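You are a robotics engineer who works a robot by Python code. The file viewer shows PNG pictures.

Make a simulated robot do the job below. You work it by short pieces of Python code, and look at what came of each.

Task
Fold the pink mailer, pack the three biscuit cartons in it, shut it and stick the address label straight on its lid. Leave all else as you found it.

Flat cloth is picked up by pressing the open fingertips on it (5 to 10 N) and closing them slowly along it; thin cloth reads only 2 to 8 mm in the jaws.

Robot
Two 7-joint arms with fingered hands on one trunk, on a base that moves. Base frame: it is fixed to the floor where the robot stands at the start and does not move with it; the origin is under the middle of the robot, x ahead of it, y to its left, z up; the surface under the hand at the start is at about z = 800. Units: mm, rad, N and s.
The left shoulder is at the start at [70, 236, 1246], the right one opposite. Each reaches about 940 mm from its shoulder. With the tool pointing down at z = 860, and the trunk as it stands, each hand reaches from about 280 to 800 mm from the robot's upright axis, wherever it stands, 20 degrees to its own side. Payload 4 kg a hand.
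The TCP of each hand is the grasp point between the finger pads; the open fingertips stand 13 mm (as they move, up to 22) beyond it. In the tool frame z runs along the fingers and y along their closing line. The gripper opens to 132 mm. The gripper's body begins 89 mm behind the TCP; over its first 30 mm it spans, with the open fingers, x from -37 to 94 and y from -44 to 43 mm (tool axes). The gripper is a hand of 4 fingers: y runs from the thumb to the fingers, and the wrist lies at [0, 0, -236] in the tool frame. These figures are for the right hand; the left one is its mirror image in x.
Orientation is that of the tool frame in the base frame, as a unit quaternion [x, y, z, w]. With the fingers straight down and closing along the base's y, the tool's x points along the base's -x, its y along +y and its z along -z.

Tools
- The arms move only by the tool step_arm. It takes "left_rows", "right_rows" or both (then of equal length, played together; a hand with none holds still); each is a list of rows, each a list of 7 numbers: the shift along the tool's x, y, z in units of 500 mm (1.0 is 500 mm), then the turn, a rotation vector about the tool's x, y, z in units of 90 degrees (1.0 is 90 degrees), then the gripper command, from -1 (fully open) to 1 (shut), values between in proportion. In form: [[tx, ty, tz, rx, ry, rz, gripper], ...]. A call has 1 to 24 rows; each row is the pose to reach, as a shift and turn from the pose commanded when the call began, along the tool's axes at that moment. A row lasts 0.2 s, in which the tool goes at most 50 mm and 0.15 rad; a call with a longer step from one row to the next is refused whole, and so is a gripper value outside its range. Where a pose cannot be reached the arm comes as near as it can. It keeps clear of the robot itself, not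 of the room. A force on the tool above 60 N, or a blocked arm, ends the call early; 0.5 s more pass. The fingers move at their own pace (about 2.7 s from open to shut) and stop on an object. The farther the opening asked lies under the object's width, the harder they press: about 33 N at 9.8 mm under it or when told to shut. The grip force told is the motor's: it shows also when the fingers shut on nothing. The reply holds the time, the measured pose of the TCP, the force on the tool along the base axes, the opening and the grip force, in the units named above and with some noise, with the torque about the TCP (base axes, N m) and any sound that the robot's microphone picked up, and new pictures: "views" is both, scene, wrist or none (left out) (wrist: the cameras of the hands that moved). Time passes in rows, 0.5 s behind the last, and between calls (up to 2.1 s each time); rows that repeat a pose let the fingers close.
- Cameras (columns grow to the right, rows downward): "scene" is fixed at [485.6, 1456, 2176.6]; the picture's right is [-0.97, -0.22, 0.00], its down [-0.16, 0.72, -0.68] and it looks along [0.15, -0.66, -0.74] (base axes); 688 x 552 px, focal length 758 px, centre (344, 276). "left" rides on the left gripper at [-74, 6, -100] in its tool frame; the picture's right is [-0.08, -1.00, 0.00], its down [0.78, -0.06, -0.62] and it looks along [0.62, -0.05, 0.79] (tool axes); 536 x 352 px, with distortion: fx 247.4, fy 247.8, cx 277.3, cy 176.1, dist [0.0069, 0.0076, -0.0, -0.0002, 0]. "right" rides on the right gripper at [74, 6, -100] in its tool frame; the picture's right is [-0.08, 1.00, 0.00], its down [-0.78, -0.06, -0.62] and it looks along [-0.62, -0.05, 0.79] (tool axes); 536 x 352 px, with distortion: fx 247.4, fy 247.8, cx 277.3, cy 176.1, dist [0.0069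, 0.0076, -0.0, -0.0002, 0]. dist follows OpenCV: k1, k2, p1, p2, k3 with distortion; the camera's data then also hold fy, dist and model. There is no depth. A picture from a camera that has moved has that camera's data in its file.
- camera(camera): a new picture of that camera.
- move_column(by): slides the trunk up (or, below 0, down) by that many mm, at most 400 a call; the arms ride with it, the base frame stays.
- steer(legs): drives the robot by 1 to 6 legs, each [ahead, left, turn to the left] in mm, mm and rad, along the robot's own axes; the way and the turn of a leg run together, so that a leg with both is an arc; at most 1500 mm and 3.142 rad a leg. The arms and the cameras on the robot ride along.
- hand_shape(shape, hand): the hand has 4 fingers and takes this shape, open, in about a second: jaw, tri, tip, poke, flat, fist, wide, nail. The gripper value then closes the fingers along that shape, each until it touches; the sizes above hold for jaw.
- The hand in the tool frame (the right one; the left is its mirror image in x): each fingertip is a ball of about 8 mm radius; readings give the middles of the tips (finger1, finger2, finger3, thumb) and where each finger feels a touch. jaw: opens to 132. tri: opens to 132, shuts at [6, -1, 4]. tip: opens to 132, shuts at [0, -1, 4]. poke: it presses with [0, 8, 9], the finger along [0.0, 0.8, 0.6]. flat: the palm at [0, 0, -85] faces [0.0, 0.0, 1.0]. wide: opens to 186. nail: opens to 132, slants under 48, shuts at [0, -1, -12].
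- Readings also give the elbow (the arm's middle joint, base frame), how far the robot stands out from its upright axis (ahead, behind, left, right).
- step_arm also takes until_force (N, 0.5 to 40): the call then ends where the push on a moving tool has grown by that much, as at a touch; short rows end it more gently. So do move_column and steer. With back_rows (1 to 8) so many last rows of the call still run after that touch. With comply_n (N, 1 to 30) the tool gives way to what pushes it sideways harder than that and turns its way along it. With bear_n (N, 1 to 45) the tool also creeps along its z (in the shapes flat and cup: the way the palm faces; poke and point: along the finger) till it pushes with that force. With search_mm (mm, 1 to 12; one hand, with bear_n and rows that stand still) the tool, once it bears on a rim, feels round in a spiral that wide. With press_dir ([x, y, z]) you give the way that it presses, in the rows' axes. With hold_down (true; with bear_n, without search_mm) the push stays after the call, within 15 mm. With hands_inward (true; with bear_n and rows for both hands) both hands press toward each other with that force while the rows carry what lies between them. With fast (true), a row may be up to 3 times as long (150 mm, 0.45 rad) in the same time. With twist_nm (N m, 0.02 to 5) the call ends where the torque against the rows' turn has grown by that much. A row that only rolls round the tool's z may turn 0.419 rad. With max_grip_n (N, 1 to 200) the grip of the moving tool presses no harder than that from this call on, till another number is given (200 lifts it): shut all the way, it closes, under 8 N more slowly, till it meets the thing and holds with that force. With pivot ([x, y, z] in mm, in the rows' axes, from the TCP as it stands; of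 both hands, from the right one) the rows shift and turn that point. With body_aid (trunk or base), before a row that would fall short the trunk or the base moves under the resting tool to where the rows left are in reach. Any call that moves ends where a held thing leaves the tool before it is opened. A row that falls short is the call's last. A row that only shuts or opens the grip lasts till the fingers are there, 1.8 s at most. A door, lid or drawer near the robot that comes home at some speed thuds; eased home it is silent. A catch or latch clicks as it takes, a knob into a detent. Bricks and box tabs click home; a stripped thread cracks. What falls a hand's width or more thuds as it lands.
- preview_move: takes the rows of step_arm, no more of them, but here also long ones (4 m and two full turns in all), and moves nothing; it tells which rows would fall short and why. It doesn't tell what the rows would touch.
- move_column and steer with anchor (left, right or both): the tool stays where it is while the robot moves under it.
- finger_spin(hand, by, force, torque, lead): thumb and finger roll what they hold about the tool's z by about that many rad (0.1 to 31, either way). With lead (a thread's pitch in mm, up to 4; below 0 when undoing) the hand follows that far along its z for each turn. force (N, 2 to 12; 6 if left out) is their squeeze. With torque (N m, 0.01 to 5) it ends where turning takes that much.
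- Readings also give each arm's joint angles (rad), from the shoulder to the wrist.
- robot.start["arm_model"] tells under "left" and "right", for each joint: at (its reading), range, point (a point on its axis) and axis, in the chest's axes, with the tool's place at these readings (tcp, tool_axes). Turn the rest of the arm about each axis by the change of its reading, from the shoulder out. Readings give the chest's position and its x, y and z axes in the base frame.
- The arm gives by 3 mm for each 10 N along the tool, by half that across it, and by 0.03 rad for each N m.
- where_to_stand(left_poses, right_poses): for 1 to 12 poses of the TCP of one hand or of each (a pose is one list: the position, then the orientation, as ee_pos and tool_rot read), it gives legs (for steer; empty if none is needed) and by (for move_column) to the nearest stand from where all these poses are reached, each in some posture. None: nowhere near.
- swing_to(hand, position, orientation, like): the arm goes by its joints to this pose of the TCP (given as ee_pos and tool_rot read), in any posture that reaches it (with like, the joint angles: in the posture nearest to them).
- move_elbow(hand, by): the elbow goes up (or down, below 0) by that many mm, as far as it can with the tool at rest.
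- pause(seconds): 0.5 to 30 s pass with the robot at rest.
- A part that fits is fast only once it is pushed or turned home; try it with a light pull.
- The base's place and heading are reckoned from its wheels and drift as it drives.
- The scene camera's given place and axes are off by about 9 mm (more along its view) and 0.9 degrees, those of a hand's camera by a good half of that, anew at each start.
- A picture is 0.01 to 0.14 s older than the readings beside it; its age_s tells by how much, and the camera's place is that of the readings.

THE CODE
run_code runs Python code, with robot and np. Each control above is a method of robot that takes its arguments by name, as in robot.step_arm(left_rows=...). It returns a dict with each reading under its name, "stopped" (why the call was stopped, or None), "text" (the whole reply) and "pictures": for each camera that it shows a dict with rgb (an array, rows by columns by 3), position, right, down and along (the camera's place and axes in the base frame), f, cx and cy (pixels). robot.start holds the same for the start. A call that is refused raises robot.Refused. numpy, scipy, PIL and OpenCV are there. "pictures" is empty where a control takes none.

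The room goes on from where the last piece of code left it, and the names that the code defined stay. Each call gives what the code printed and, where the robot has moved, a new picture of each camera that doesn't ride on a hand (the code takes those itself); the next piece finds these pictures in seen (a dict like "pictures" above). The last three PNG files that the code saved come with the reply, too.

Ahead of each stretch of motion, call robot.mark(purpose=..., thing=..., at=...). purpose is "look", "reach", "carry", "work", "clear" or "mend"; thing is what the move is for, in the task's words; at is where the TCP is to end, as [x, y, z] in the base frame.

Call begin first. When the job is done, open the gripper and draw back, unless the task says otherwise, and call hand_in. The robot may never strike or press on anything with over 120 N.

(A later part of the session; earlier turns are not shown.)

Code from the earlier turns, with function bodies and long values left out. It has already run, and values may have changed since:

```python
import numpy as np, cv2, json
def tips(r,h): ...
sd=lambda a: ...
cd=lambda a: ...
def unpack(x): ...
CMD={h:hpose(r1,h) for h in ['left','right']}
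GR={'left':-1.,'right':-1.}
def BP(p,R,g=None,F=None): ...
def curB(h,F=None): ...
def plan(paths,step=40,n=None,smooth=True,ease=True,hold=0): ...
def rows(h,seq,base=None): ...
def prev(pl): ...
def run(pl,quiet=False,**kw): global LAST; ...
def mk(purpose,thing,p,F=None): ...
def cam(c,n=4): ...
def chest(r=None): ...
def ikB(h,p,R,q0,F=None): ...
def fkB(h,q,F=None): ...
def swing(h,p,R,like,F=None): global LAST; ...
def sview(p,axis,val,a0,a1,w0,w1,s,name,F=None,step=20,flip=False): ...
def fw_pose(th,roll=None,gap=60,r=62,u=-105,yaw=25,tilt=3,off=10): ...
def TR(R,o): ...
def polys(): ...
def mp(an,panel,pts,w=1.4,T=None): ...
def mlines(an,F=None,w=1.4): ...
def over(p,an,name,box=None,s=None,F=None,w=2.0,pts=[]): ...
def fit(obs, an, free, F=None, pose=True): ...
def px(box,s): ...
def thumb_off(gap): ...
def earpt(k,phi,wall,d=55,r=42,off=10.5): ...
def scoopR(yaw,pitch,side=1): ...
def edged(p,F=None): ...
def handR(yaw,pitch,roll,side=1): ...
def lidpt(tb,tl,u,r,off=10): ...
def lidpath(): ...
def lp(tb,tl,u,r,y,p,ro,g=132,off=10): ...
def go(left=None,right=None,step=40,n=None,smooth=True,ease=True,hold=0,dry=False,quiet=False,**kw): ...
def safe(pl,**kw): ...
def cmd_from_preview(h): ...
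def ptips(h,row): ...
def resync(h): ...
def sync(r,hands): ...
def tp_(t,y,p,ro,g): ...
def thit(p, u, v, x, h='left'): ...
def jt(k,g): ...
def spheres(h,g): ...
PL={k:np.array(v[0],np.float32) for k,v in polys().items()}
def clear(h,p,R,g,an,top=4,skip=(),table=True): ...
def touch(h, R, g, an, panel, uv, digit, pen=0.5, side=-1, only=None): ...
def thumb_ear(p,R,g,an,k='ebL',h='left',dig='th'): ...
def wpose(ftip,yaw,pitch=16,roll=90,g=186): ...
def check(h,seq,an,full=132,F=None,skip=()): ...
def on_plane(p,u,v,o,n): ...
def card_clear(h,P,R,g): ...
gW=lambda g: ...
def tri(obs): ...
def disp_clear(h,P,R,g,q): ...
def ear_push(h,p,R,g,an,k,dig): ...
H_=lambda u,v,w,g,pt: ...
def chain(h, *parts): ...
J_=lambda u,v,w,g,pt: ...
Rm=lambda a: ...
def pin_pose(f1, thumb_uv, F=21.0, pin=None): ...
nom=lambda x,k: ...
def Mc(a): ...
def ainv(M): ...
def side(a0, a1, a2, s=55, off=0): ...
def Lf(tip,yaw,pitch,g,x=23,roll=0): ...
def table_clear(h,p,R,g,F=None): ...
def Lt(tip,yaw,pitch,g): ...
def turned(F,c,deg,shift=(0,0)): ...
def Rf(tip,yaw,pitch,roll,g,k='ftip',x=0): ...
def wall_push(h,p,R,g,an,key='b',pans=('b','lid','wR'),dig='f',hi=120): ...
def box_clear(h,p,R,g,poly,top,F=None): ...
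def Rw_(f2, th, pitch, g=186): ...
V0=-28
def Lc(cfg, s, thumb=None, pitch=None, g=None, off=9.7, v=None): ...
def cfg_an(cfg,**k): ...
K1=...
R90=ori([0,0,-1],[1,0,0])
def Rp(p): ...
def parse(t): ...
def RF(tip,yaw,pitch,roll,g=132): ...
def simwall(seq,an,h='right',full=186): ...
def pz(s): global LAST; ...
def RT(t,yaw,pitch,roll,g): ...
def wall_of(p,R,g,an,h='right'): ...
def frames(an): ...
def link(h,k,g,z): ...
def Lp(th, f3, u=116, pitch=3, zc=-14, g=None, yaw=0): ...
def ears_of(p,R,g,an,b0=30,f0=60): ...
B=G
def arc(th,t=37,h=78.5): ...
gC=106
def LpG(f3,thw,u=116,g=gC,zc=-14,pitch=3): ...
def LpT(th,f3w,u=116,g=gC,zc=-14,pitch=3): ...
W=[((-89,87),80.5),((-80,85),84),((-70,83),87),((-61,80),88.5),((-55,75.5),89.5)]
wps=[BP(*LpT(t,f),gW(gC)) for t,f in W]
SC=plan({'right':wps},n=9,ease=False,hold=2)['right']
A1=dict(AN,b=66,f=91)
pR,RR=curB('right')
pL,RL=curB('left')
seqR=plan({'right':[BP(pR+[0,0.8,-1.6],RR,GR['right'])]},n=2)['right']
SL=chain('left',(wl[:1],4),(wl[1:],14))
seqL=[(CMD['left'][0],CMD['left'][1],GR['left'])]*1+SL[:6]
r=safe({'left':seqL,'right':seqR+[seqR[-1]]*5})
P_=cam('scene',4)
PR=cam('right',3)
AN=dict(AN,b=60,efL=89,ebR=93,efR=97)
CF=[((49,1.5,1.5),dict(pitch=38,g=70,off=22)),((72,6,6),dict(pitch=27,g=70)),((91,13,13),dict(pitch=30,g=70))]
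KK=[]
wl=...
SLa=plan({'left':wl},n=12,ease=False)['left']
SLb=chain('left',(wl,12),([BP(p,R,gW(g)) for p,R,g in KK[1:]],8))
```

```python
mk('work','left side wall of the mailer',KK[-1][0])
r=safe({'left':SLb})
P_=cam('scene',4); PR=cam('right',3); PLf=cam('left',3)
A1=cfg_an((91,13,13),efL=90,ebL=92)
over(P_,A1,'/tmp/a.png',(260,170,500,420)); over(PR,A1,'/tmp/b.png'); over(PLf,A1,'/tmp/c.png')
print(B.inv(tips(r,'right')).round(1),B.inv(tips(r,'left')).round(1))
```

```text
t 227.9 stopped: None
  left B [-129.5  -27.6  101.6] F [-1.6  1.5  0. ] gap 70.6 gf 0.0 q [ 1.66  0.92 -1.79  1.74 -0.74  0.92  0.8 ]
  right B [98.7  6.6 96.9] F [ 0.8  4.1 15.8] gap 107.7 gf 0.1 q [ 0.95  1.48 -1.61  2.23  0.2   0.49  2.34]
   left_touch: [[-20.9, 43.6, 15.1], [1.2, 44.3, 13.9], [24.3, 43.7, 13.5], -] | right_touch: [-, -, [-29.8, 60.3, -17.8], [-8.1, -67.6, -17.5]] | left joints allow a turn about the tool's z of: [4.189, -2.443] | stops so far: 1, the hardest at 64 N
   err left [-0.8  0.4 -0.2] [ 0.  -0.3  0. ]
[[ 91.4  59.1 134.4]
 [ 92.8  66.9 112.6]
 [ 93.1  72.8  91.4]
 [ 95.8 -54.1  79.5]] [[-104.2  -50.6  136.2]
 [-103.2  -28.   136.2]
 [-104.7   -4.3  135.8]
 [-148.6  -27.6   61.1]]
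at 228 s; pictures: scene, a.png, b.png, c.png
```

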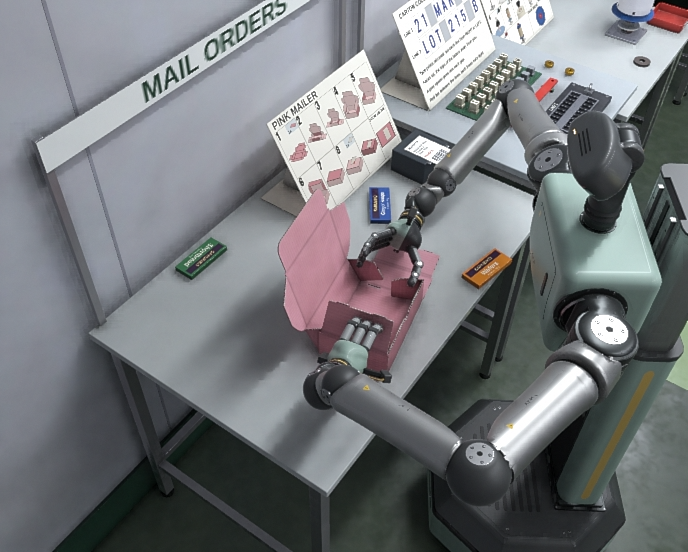

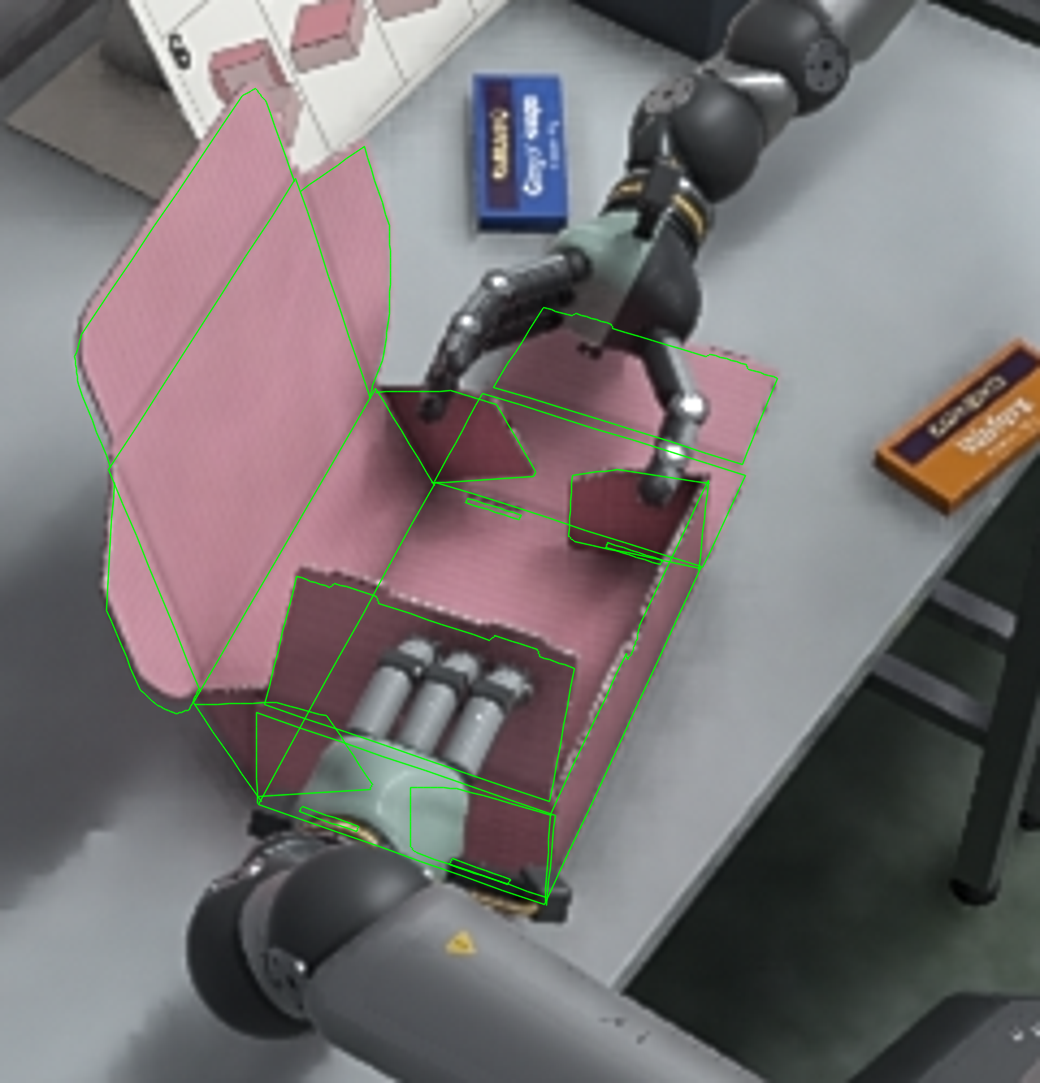

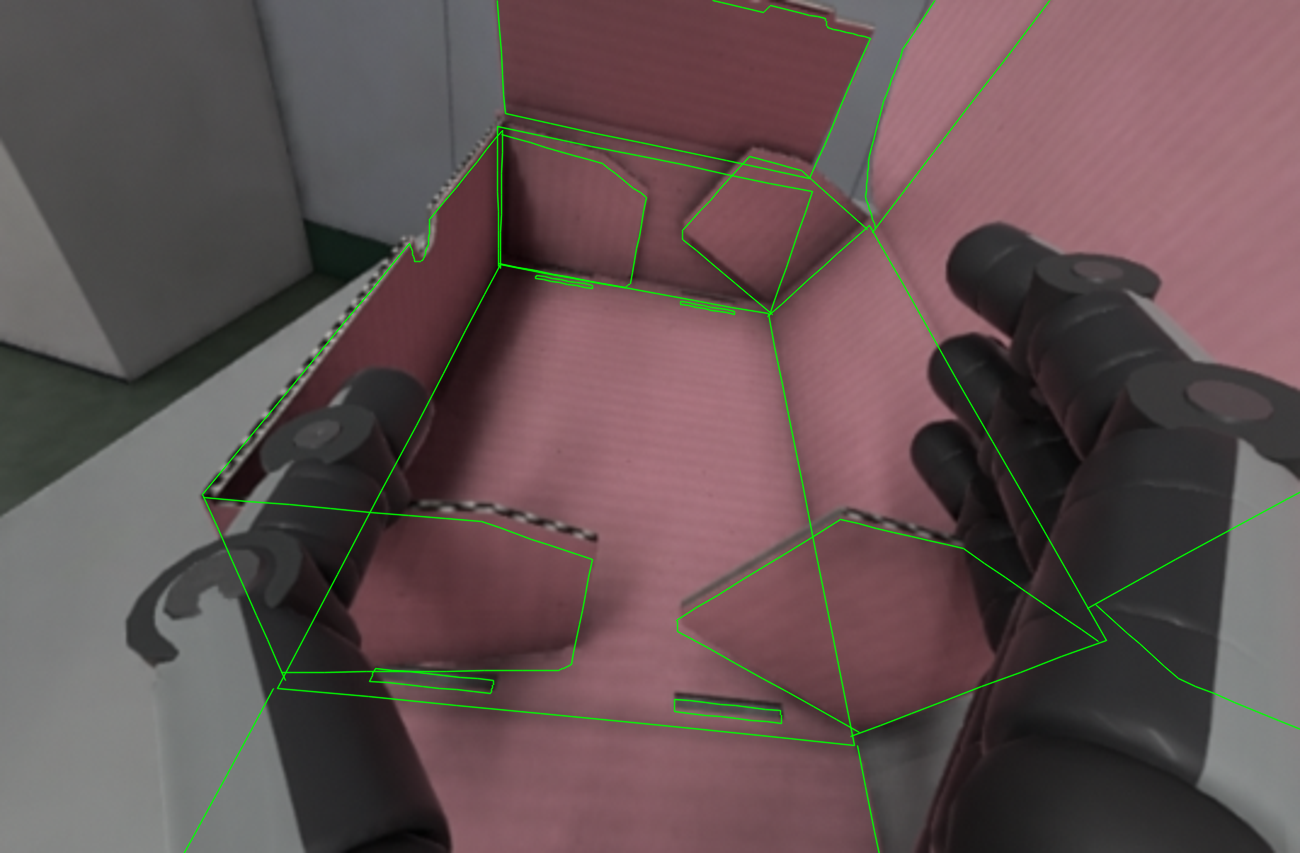

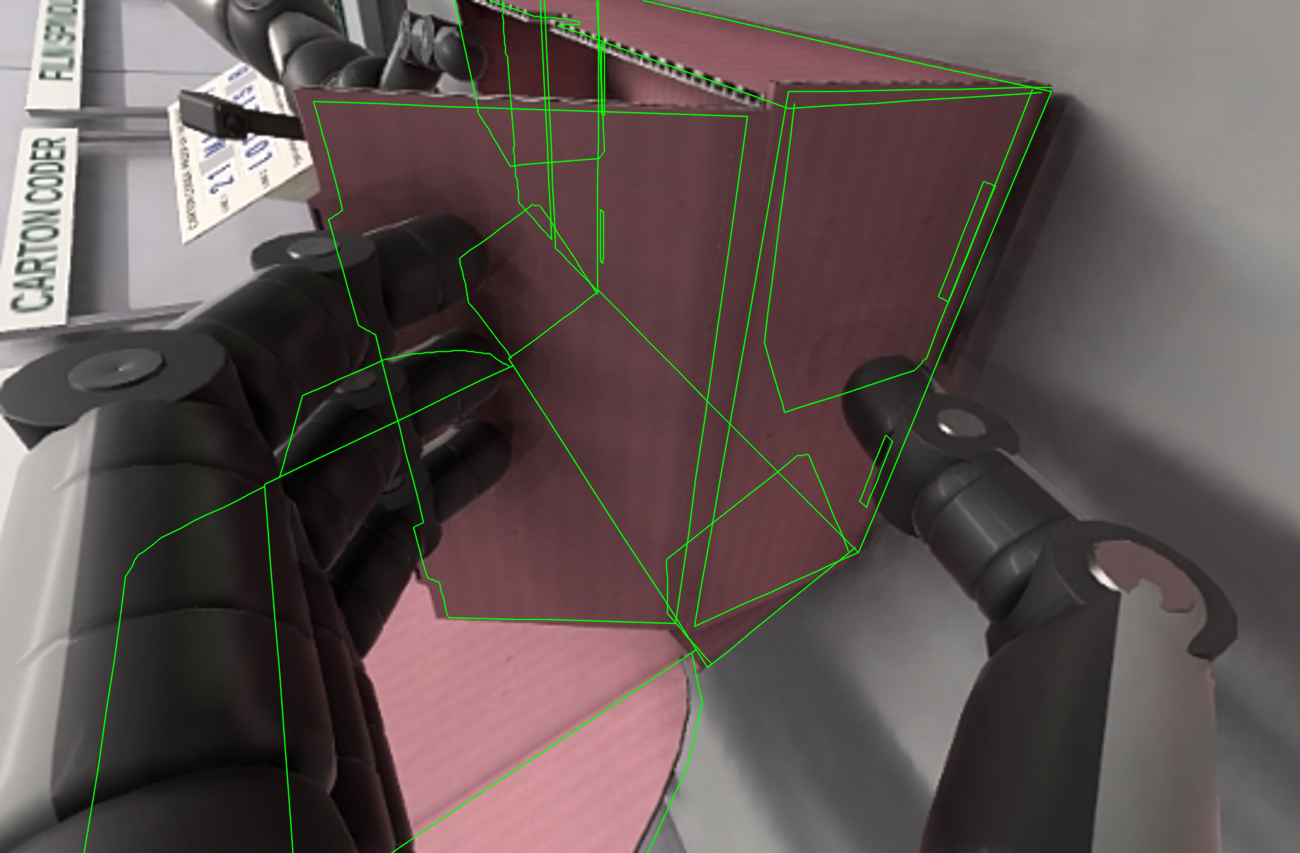

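```python
pR,RR=curB('right')
th0=pR+RR@np.array([0,link('right','t',106,-14),-14]); f30=pR+RR@np.array([-23,link('right','f',106,-14),-14]); print(th0.round(1),f30.round(1))
wps=[]
for th,f3 in [((-54.5,74),(65,85.5)),((-54.5,74),(53,81.5)),((-54.5,73.7),(41,75))]:
    p,R,g,ro=Lp(np.array(th),f3); print(p.round(1),round(g),round(ro)); wps.append(BP(p,R,gW(g)))
S2=plan({'right':wps},n=9,ease=False,hold=2)['right']
print([round((1-g)/2*186) for _,_,g in S2])
mk('work','back wall of the mailer',B.inv(S2[-1][0]))
r=safe({'right':S2},until_force=15)
P_=cam('scene',4); PR=cam('right',3); PLf=cam('left',3)
A1=cfg_an((91,13,13),efL=90,ebL=90,b=88,lid=4)
over(P_,A1,'/tmp/a.png',(260,170,500,420)); over(PR,A1,'/tmp/b.png'); over(PLf,A1,'/tmp/c.png')
print(B.inv(tips(r,'right')).round(1),r['right_fingertips'])
```

```text
[116.  -54.2  73.9] [115.3  75.6  87.9]
[101.2   0.   89.4] 90 73
[101.3  -6.9  87.2] 74 74
[101.5 -13.5  83.7] 57 75
[100, 94, 88, 82, 77, 71, 67, 62, 57, 57, 57]
t 230.4 stopped: None
  left B [-129.9  -27.9  101.3] F [-2.1  0.4  1.5] gap 70.8 gf 0.1 q [ 1.66  0.92 -1.79  1.74 -0.74  0.92  0.8 ]
  right B [ 99.7 -11.7  90. ] F [-1.4  4.4 16.3] gap 57.5 gf 0.2 q [ 0.91  1.49 -1.63  2.27  0.23  0.47  2.3 ]
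   left_mean force: [0.49, 2.03, 0.37] | left_touch: [[-21.0, 44.4, 14.1], [3.1, 44.8, 13.9], [24.8, 44.9, 14.5], -] | right_mean force: [5.28, 1.23, 16.28] | right_touch: [-, -, [-30.1, 47.5, -15.2], [-7.0, -43.5, -4.3]] | right joints allow a turn about the tool's z of: [0.698, -5.236] | stops so far: 1, the hardest at 64 N
   err right [-1.8  1.8  6.3] [ 0.3  0.5 -0. ]
[[ 93.2  17.9 121.4]
 [ 93.5  24.   99.1]
 [ 95.3  30.8  77.3]
 [ 96.5 -48.7  80.1]] [[22.9, 36.8, 5.1], [-0.2, 36.9, 5.8], [-23.1, 37.8, 4.9], [0.2, -38.3, 3.6]]
at 231 s; pictures: scene, a.png, b.png, c.png
```

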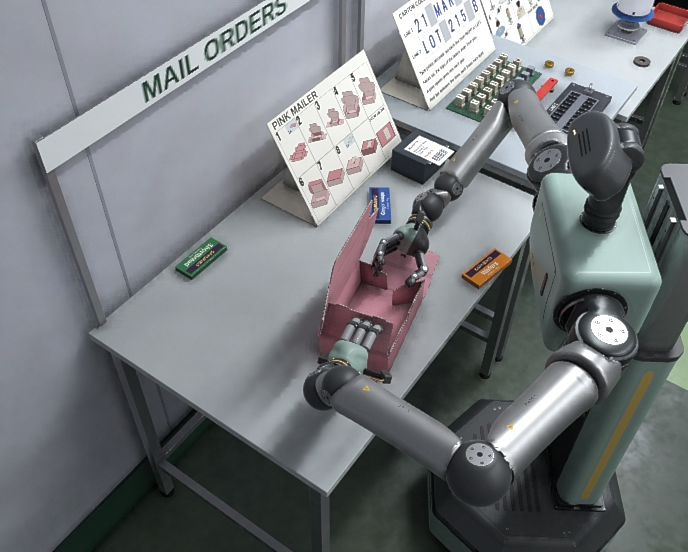

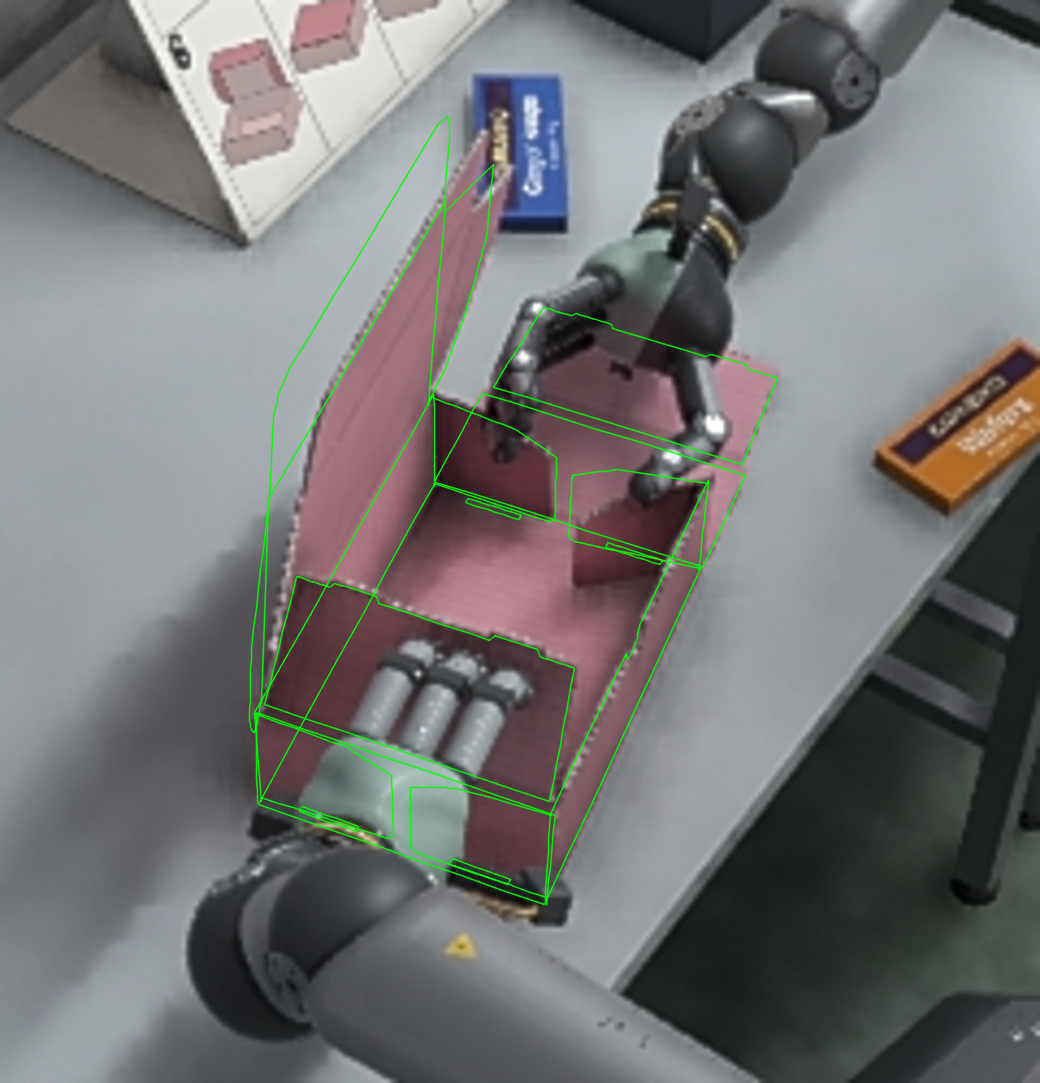

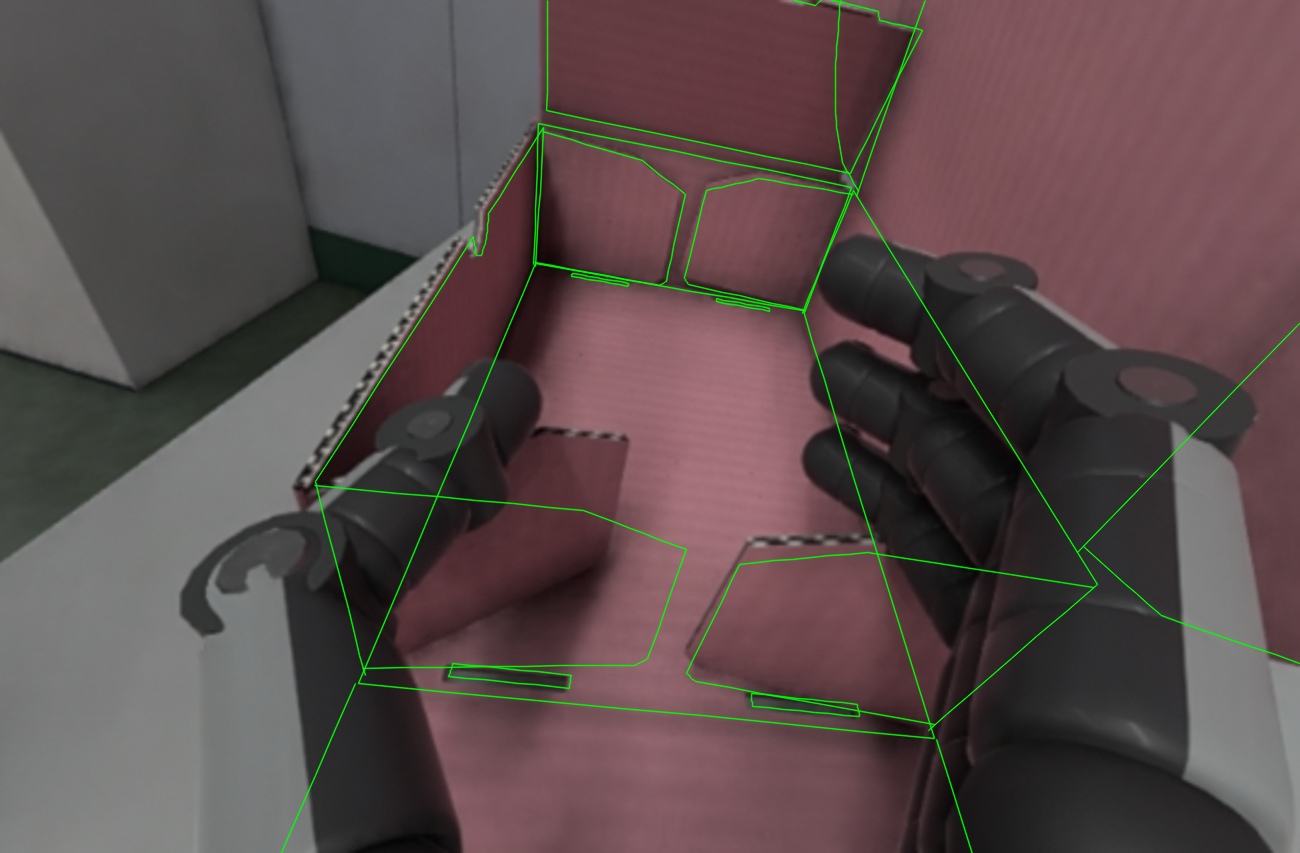

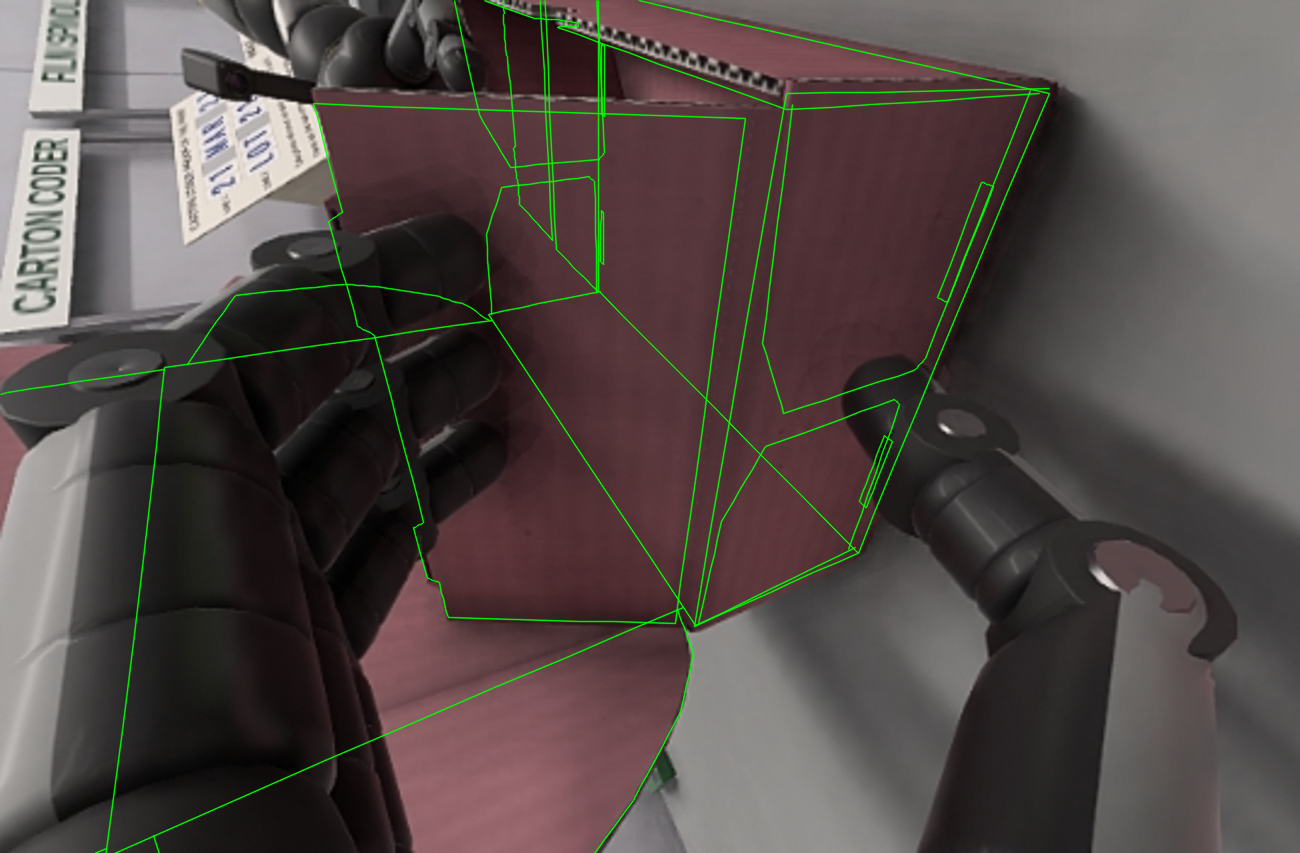

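```python
AN=dict(AN,b=88.5,f=88.5,lid=9,efL=90,ebL=90,efR=125,ebR=97,wL=5)
VL=-26
def LT(th,pitch,g,v=None):
    R=Rp(pitch); return np.array([th[0],VL if v is None else v,th[1]])-R@np.r_[0,jt('ttip',g)],R
def solve_side(p,R,g,ratio=1.25,a0=90.5):
    # fold of the left side at which the inner panel just touches the fingertips
    f=p+R@np.r_[0,jt('ftip',g)]
    for tot in np.arange(10,181,1.):
        a1=min(tot*ratio/(1+ratio),95); cfg=(a0,a1,tot-a1); c,n,_=side(*cfg,0,0); d=(f[[0,2]]-c)@n
        if d>=9.7: break
    A=sum(cfg); return np.round(cfg).tolist(),round(A),'s',round((f[[0,2]]-c)@np.array([-cd(A),sd(A)]),1),'f',f[[0,2]].round(1)
WL=[((-144,71),35,48),((-139,79),42,28),((-136.5,82),58,26),((-134.5,78),74,26),((-133.5,66),86,26),((-133.3,48),90,26),((-133.3,24),90,26)]
for th,pi,g in WL:
    p,R=LT(th,pi,g); s=solve_side(p,R,g); print(p.round(1),s,clear('left',p,R,g,cfg_an(s[0]),3,skip=('iL',)))
wps=[BP(*LT(th,pi,g),gW(g)) for th,pi,g in WL]
SA=chain('left',(wps[:2],6),(wps[2:5],8),(wps[5:],6))
for p,R,g in SA:
    gp=(1-g)/2*186; print(B.inv(p).round(0),round(gp),solve_side(B.inv(p),B.R.T@R,gp))
prev({'left':SA});
```

```text
[-128.1  -26.   100.7] ([90.0, 18.0, 14.0], 122, 's', np.float64(42.0), 'f', array([-105.6,  124.1])) [(11.1, 'oL', 'thtip'), (13.7, 'efL', 'thtip'), (31.7, 'ebL', 'thtip')]
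[-126.2  -26.    99.2] ([90.0, 22.0, 17.0], 130, 's', np.float64(29.7), 'f', array([-107.8,  112.2])) [(6.4, 'oL', 'thtip'), (10.8, 'efL', 'thtip'), (32.2, 'ebL', 'thtip')]
[-119.5  -26.    97.4] ([90.0, 33.0, 27.0], 150, 's', np.float64(27.0), 'f', array([-99. , 104.2])) [(4.9, 'oL', 'thtip'), (10.1, 'efL', 'thtip'), (21.3, 'wL', 'box')]
[-113.9  -26.    88.1] ([90.0, 52.0, 41.0], 184, 's', np.float64(23.0), 'f', array([-92.3,  89. ])) [(1.8, 'oL', 'thtip'), (6.4, 'efL', 'thtip'), (21.0, 'wL', 'box')]
[-111.3  -26.    71.6] ([90.0, 74.0, 60.0], 224, 's', np.float64(24.5), 'f', array([-90.,  68.])) [(0.6, 'oL', 'thtip'), (3.1, 'efL', 'thtip'), (22.2, 'f', 'f1tip')]
[-110.7  -26.    52. ] ([90.0, 86.0, 69.0], 246, 's', np.float64(37.1), 'f', array([-89.7,  47. ])) [(0.4, 'oL', 'thtip'), (2.9, 'efL', 'thtip'), (21.0, 'f', 'f1dip')]
[-110.7  -26.    28. ] ([90.0, 92.0, 73.0], 256, 's', np.float64(57.3), 'f', array([-89.7,  23. ])) [(0.4, 'oL', 'thtip'), (2.9, 'efL', 'thtip'), (11.9, 'base', 'f1tip')]
[-129.  -27.  101.] 61 ([90.0, 16.0, 13.0], 120, 's', np.float64(49.9), 'f', array([-103.9,  131.5]))
[-128.  -26.  101.] 52 ([90.0, 17.0, 14.0], 122, 's', np.float64(44.6), 'f', array([-105. ,  126.5]))
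[-128.  -26.  101.] 45 ([90.0, 18.0, 15.0], 124, 's', np.float64(40.2), 'f', array([-105.8,  122.3]))
[-127.  -26.  100.] 39 ([90.0, 19.0, 16.0], 126, 's', np.float64(36.6), 'f', array([-106.3,  118.8]))
[-127.  -26.  100.] 34 ([90.0, 21.0, 16.0], 128, 's', np.float64(33.1), 'f', array([-107. ,  115.4]))
[-126.  -26.   99.] 28 ([90.0, 22.0, 17.0], 130, 's', np.float64(29.7), 'f', array([-107.8,  112.2]))
[-124.  -26.   99.] 27 ([90.0, 26.0, 20.0], 136, 's', np.float64(28.9), 'f', array([-104.4,  109.8]))
[-121.  -26.   98.] 27 ([90.0, 29.0, 24.0], 144, 's', np.float64(28.0), 'f', array([-101.4,  107.1]))
[-119.  -26.   97.] 26 ([90.0, 33.0, 27.0], 150, 's', np.float64(27.1), 'f', array([-98.8, 104. ]))
[-117.  -26.   95.] 26 ([90.0, 39.0, 31.0], 160, 's', np.float64(25.7), 'f', array([-96.1,  99.9]))
[-115.  -26.   92.] 26 ([90.0, 46.0, 36.0], 172, 's', np.float64(24.1), 'f', array([-93.8,  94.3]))
[-114.  -26.   87.] 26 ([90.0, 53.0, 43.0], 186, 's', np.float64(22.7), 'f', array([-92.1,  87.8]))
[-112.  -26.   80.] 26 ([90.0, 63.0, 51.0], 204, 's', np.float64(22.3), 'f', array([-90.8,  79. ]))
[-111.  -26.   72.] 26 ([90.0, 74.0, 60.0], 224, 's', np.float64(24.5), 'f', array([-90.,  68.]))
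[-111.  -26.   65.] 26 ([90.0, 79.0, 63.0], 232, 's', np.float64(27.9), 'f', array([-89.8,  61.3]))
[-111.  -26.   59.] 26 ([90.0, 83.0, 67.0], 240, 's', np.float64(32.0), 'f', array([-89.7,  54.1]))
[-111.  -26.   52.] 26 ([90.0, 86.0, 69.0], 246, 's', np.float64(37.5), 'f', array([-89.7,  46.5]))
[-111.  -26.   44.] 26 ([90.0, 88.0, 71.0], 250, 's', np.float64(43.8), 'f', array([-89.7,  38.7]))
[-111.  -26.   36.] 26 ([90.0, 90.0, 72.0], 252, 's', np.float64(50.5), 'f', array([-89.7,  30.8]))
[-111.  -26.   28.] 26 ([90.0, 92.0, 73.0], 256, 's', np.float64(57.3), 'f', array([-89.7,  23. ]))
PREVIEW every row is in reach
left fingertips at the last pose, as now bent (base frame): [[615.0, 429.0, 823.0], [638.0, 425.0, 823.0], [660.0, 420.0, 823.0], [654.0, 511.0, 824.0]]
at 231 s; pictures: scene
```

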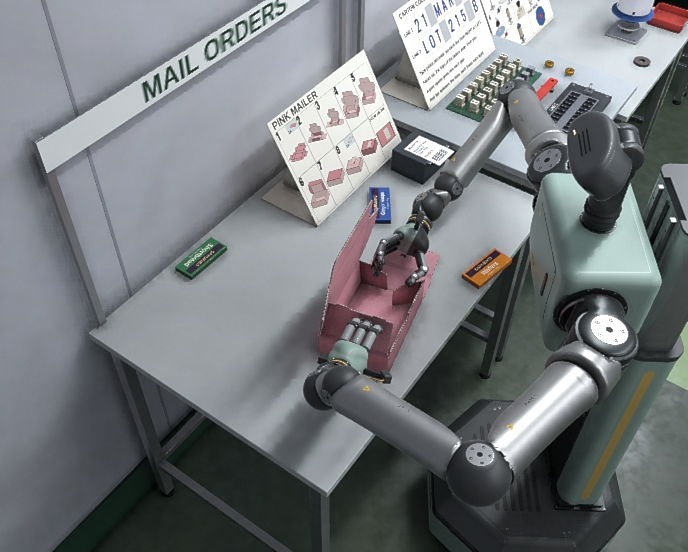

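```python
WL=[((-145,66),33,49),((-138,72),38,30),((-134.2,72),50,30),((-133.5,70),67,30),((-133.3,62),82,30),((-133.3,48),90,30),((-133.3,26),90,30)]
wps=[BP(*LT(th,pi,g),gW(g)) for th,pi,g in WL]
SA=chain('left',(wps[:2],5),(wps[2:5],8),(wps[5:],4))
for p,R,g in SA:
    gp=(1-g)/2*186; s=solve_side(B.inv(p),B.R.T@R,gp); print(B.inv(p).round(0),round(gp),s,clear('left',B.inv(p),B.R.T@R,gp,cfg_an(s[0]),2,skip=('iL',)))
pR,RR=curB('right')
SR=plan({'right':[BP(pR+[0,2,0],RR,GR['right'])]},n=2)['right']; SR+=[SR[-1]]*(len(SA)-2)
mk('work','left inner wall of the mailer',B.inv(SA[-1][0]))
r=safe({'left':SA,'right':SR},until_force=25)
P_=cam('scene',4); PR=cam('right',3); PLf=cam('left',3)
A1=cfg_an((90.5,81,80))
over(P_,A1,'/tmp/a.png',(260,170,500,420)); over(PR,A1,'/tmp/b.png'); over(PLf,A1,'/tmp/c.png')
print(B.inv(tips(r,'right')).round(1),B.inv(tips(r,'left')).round(1))
```

```text
[-130.  -27.   99.] 59 ([90.0, 16.0, 13.0], 120, 's', np.float64(45.8), 'f', array([-105.8,  127.9])) [(13.7, 'oL', 'thtip'), (16.2, 'efL', 'thtip')]
[-130.  -26.   97.] 48 ([90.0, 17.0, 14.0], 122, 's', np.float64(38.0), 'f', array([-108.1,  120.7])) [(12.0, 'oL', 'thtip'), (14.5, 'efL', 'thtip')]
[-129.  -26.   95.] 42 ([90.0, 19.0, 15.0], 124, 's', np.float64(33.4), 'f', array([-108.6,  116.2])) [(10.6, 'oL', 'thtip'), (13.1, 'efL', 'thtip')]
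[-128.  -26.   94.] 36 ([90.0, 21.0, 17.0], 128, 's', np.float64(29.4), 'f', array([-108.5,  112.2])) [(8.2, 'oL', 'thtip'), (10.8, 'efL', 'thtip')]
[-126.  -26.   94.] 30 ([90.0, 24.0, 19.0], 134, 's', np.float64(26.3), 'f', array([-108. ,  108.8])) [(5.1, 'oL', 'thtip'), (7.8, 'efL', 'thtip')]
[-122.  -26.   93.] 30 ([90.0, 30.0, 24.0], 144, 's', np.float64(26.3), 'f', array([-102.4,  105.9])) [(2.9, 'oL', 'thtip'), (5.7, 'efL', 'thtip')]
[-118.  -26.   91.] 30 ([90.0, 36.0, 28.0], 154, 's', np.float64(26.4), 'f', array([-97.8, 102.4])) [(1.4, 'oL', 'thtip'), (4.2, 'efL', 'thtip')]
[-116.  -26.   89.] 30 ([90.0, 41.0, 32.0], 164, 's', np.float64(26.2), 'f', array([-94.6,  98.6])) [(0.9, 'oL', 'thtip'), (3.7, 'efL', 'thtip')]
[-114.  -26.   87.] 30 ([90.0, 46.0, 37.0], 174, 's', np.float64(25.7), 'f', array([-91.9,  94.2])) [(0.7, 'oL', 'thtip'), (3.4, 'efL', 'thtip')]
[-113.  -26.   84.] 30 ([90.0, 52.0, 41.0], 184, 's', np.float64(25.4), 'f', array([-89.9,  89.1])) [(0.6, 'oL', 'thtip'), (3.2, 'efL', 'thtip')]
[-112.  -26.   80.] 30 ([90.0, 58.0, 46.0], 194, 's', np.float64(25.5), 'f', array([-88.2,  83.2])) [(0.5, 'oL', 'thtip'), (3.0, 'efL', 'thtip')]
[-110.  -26.   75.] 30 ([90.0, 65.0, 52.0], 208, 's', np.float64(26.4), 'f', array([-86.9,  75.9])) [(0.5, 'oL', 'thtip'), (3.0, 'efL', 'thtip')]
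[-110.  -26.   69.] 30 ([90.0, 72.0, 57.0], 220, 's', np.float64(28.9), 'f', array([-86.1,  67.6])) [(0.4, 'oL', 'thtip'), (2.9, 'efL', 'thtip')]
[-109.  -26.   66.] 30 ([90.0, 74.0, 60.0], 224, 's', np.float64(30.8), 'f', array([-85.8,  63.3])) [(0.3, 'oL', 'thtip'), (2.8, 'efL', 'thtip')]
[-109.  -26.   59.] 30 ([90.0, 80.0, 64.0], 234, 's', np.float64(35.2), 'f', array([-85.7,  54.6])) [(0.3, 'oL', 'thtip'), (2.8, 'efL', 'thtip')]
[-109.  -26.   47.] 30 ([90.0, 85.0, 68.0], 244, 's', np.float64(43.8), 'f', array([-85.8,  42. ])) [(0.4, 'oL', 'thtip'), (2.9, 'efL', 'thtip')]
[-109.  -26.   30.] 30 ([90.0, 89.0, 71.0], 250, 's', np.float64(57.8), 'f', array([-85.8,  25. ])) [(0.4, 'oL', 'thtip'), (2.9, 'efL', 'thtip')]
t 235.3 stopped: None
  left B [-110.2  -25.3   29. ] F [1.1 0.8 0.3] gap 30.4 gf 0.1 q [ 1.96  0.36 -1.97  1.9  -1.22  0.27  1.15]
  right B [100.4 -11.2  90.3] F [-0.9  1.5 13.9] gap 57.7 gf 0.0 q [ 0.91  1.48 -1.63  2.27  0.23  0.48  2.3 ]
   left_touch: [[-23.1, 15.3, 8.6], [-0.1, 16.0, 8.2], [23.1, 16.5, 7.1], -] | right_touch: [-, -, [-30.5, 48.8, -15.1], [-7.5, -44.3, -4.1]] | left joints allow a turn about the tool's z of: [4.363, -1.92] | right joints allow a turn about the tool's z of: [0.698, -5.236] | stops so far: 1, the hardest at 64 N
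   err left [-1.4  0.7 -1. ] [ 0.  -0.1  0.2]
   err right [-1.1  0.3  6.6] [0.2 0.4 0.2]
[[ 93.7  18.5 121.6]
 [ 94.   24.5  99.3]
 [ 96.   29.4  77.1]
 [ 97.6 -48.7  81.1]] [[ -87.7  -49.1   23.4]
 [ -87.3  -25.6   23.4]
 [ -88.    -2.8   24.1]
 [-135.6  -26.1   25.5]]
at 235 s; pictures: scene, a.png, b.png, c.png
```

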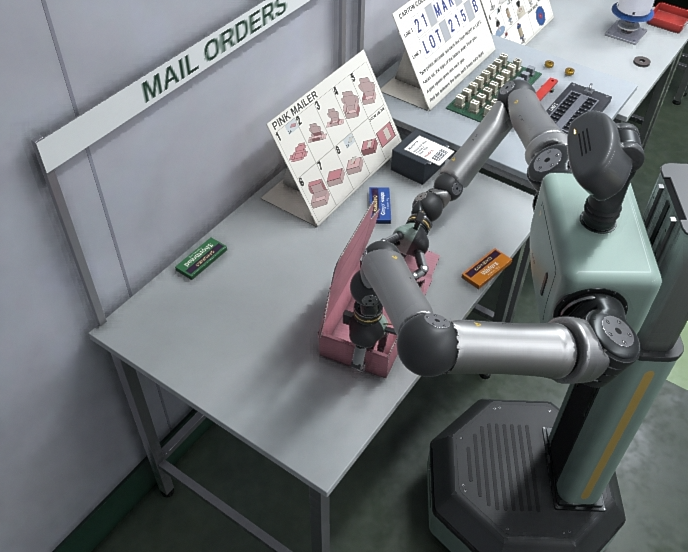

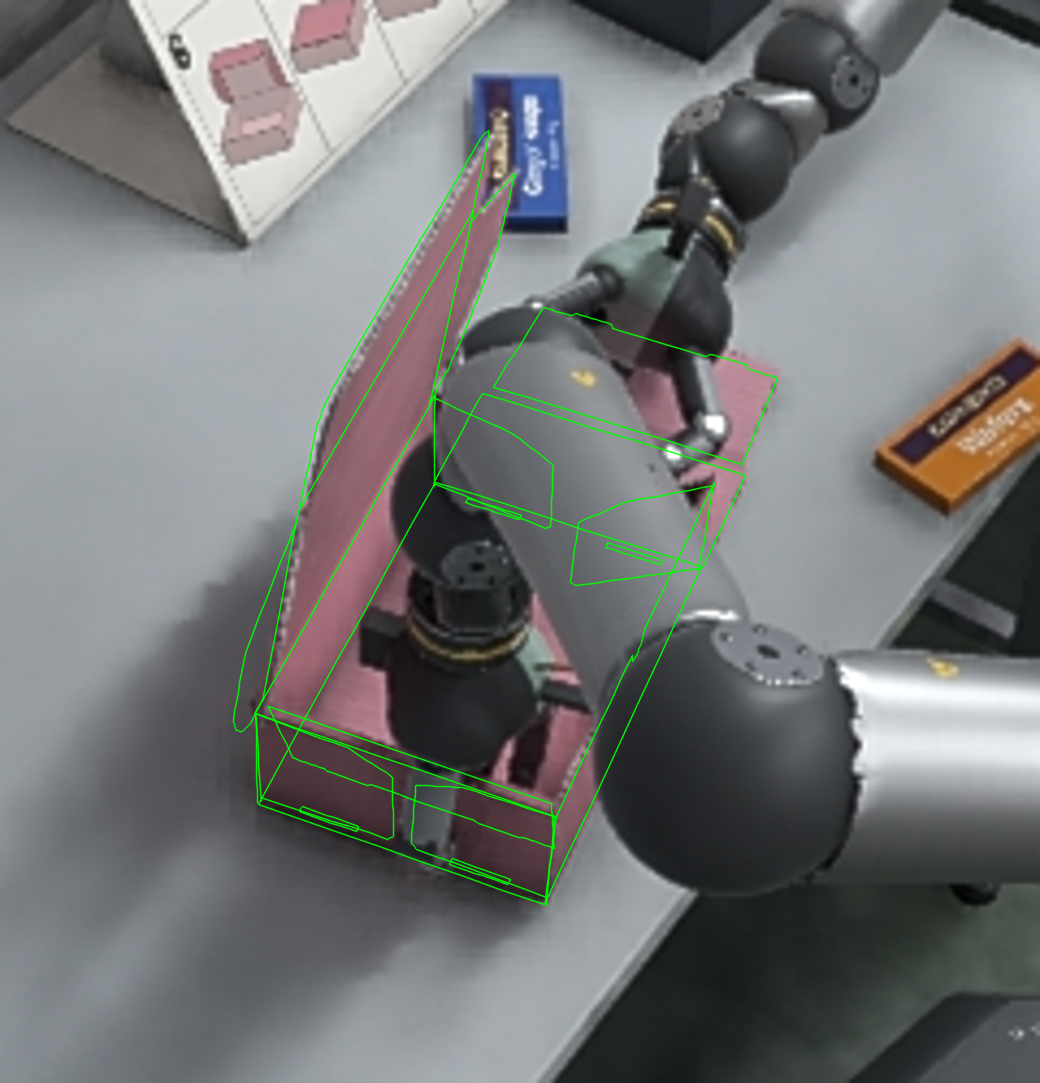

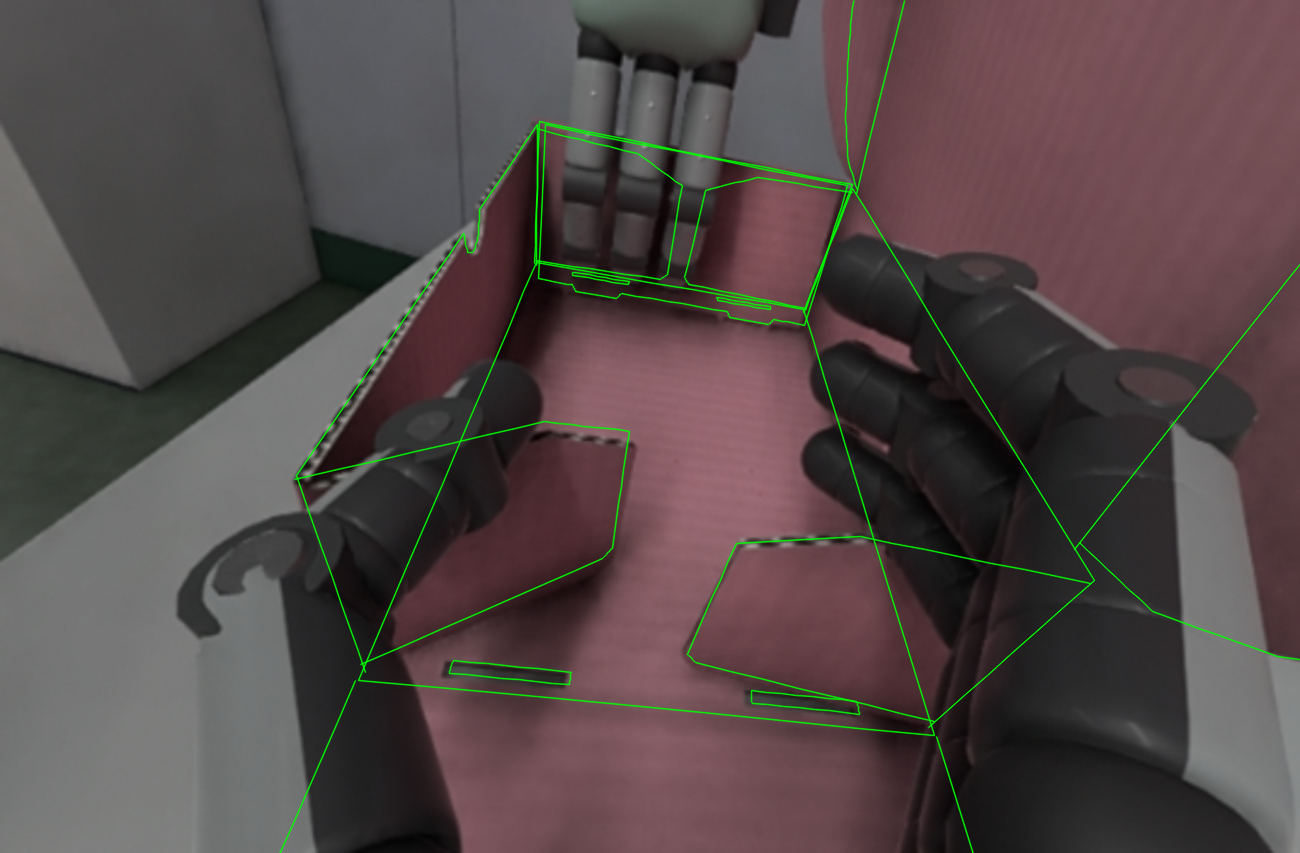

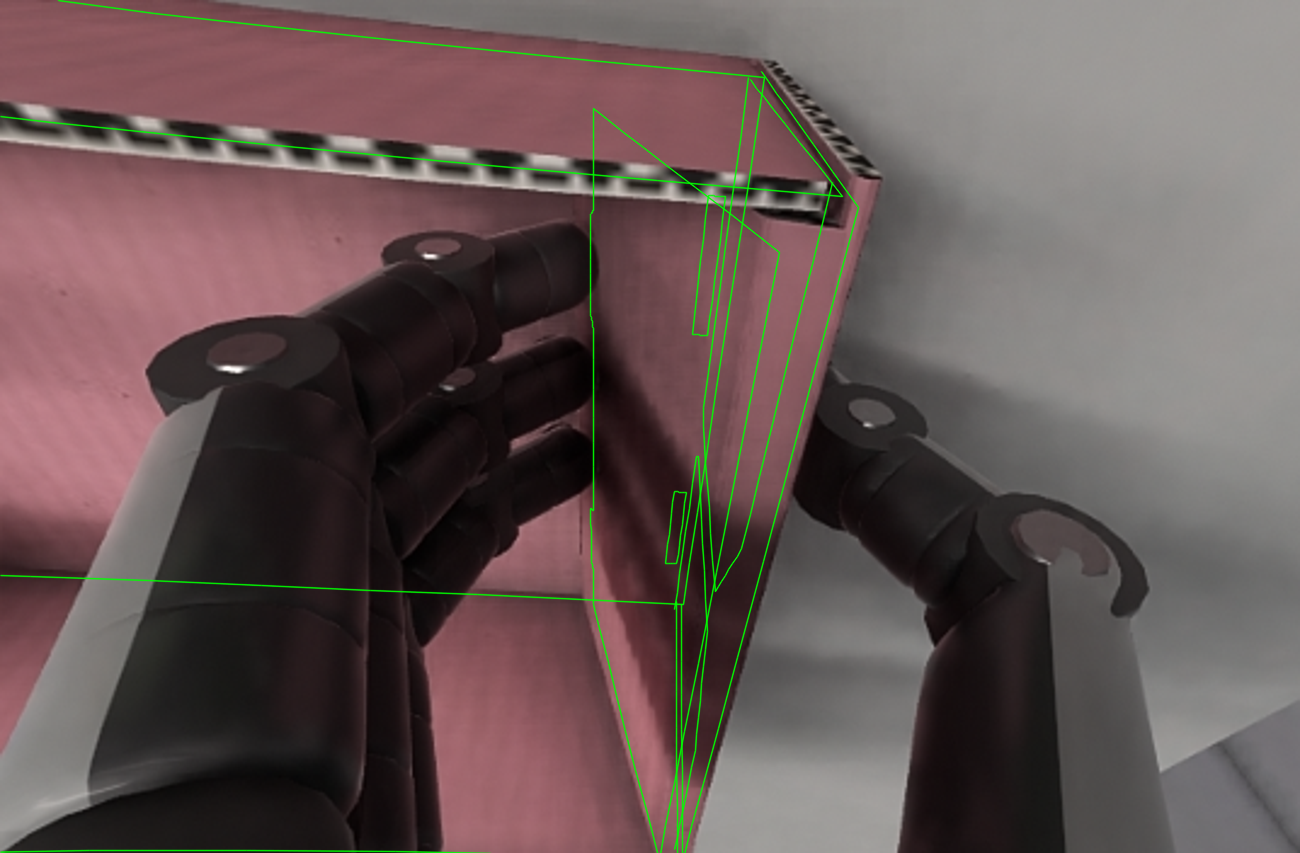

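```python
pL,RL=curB('left')
wps=[BP([-111,-26,29.5],Rp(89),gW(24)),BP([-114,-26,29.5],Rp(88),gW(17)),BP([-116.5,-26,29.5],Rp(87),gW(10)),BP([-117.3,-26,29.5],Rp(87),gW(3))]
SA=[(w[0],w[1],w[2]) for w in wps]; SA+=[(SA[-1][0],SA[-1][1],1.0)]*3
mk('work','left inner wall of the mailer',B.inv(SA[-1][0]))
r=safe({'left':SA},max_grip_n=28)
P_=cam('scene',4); PR=cam('right',3); PLf=cam('left',3)
A1=cfg_an((90,90,90))
over(PR,A1,'/tmp/b.png',(150,20,400,180)); over(PLf,A1,'/tmp/c.png')
print(B.inv(tips(r,'right')).round(1),B.inv(tips(r,'left')).round(1))
```

```text
t 237.6 stopped: None
  left B [-118.6  -26.4   28.9] F [-2.1  0.4 -0.5] gap 14.5 gf 28.2 q [ 1.96  0.42 -1.97  1.9  -1.18  0.28  1.11]
  right B [100.5 -11.1  90.4] F [-0.1  1.9 15.6] gap 58.1 gf 0.1 q [ 0.91  1.48 -1.63  2.26  0.23  0.48  2.3 ]
   left_mean force: [0.49, 1.54, 0.06] | left_touch: [[-22.2, 4.4, 2.6], [0.8, 4.4, 2.7], [23.2, 4.6, 3.5], [0.7, -4.2, 0.9]] | right_mean force: [1.28, 0.09, 16.09] | right_touch: [-, -, [-28.9, 48.2, -15.2], [-7.3, -44.6, -4.0]] | left joints allow a turn about the tool's z of: [4.363, -1.92] | stops so far: 1, the hardest at 64 N
   err left [-1.3 -0.4 -0.6] [0.  0.  0.1]
[[ 93.8  18.5 121.8]
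 [ 94.1  24.5  99.5]
 [ 95.4  30.3  77.9]
 [ 97.6 -49.   80.1]] [[-107.7  -49.8   25.5]
 [-107.2  -26.4   26.1]
 [-107.5   -3.5   25.7]
 [-128.6  -26.5   28.3]]
at 238 s; pictures: scene, b.png, c.png
```

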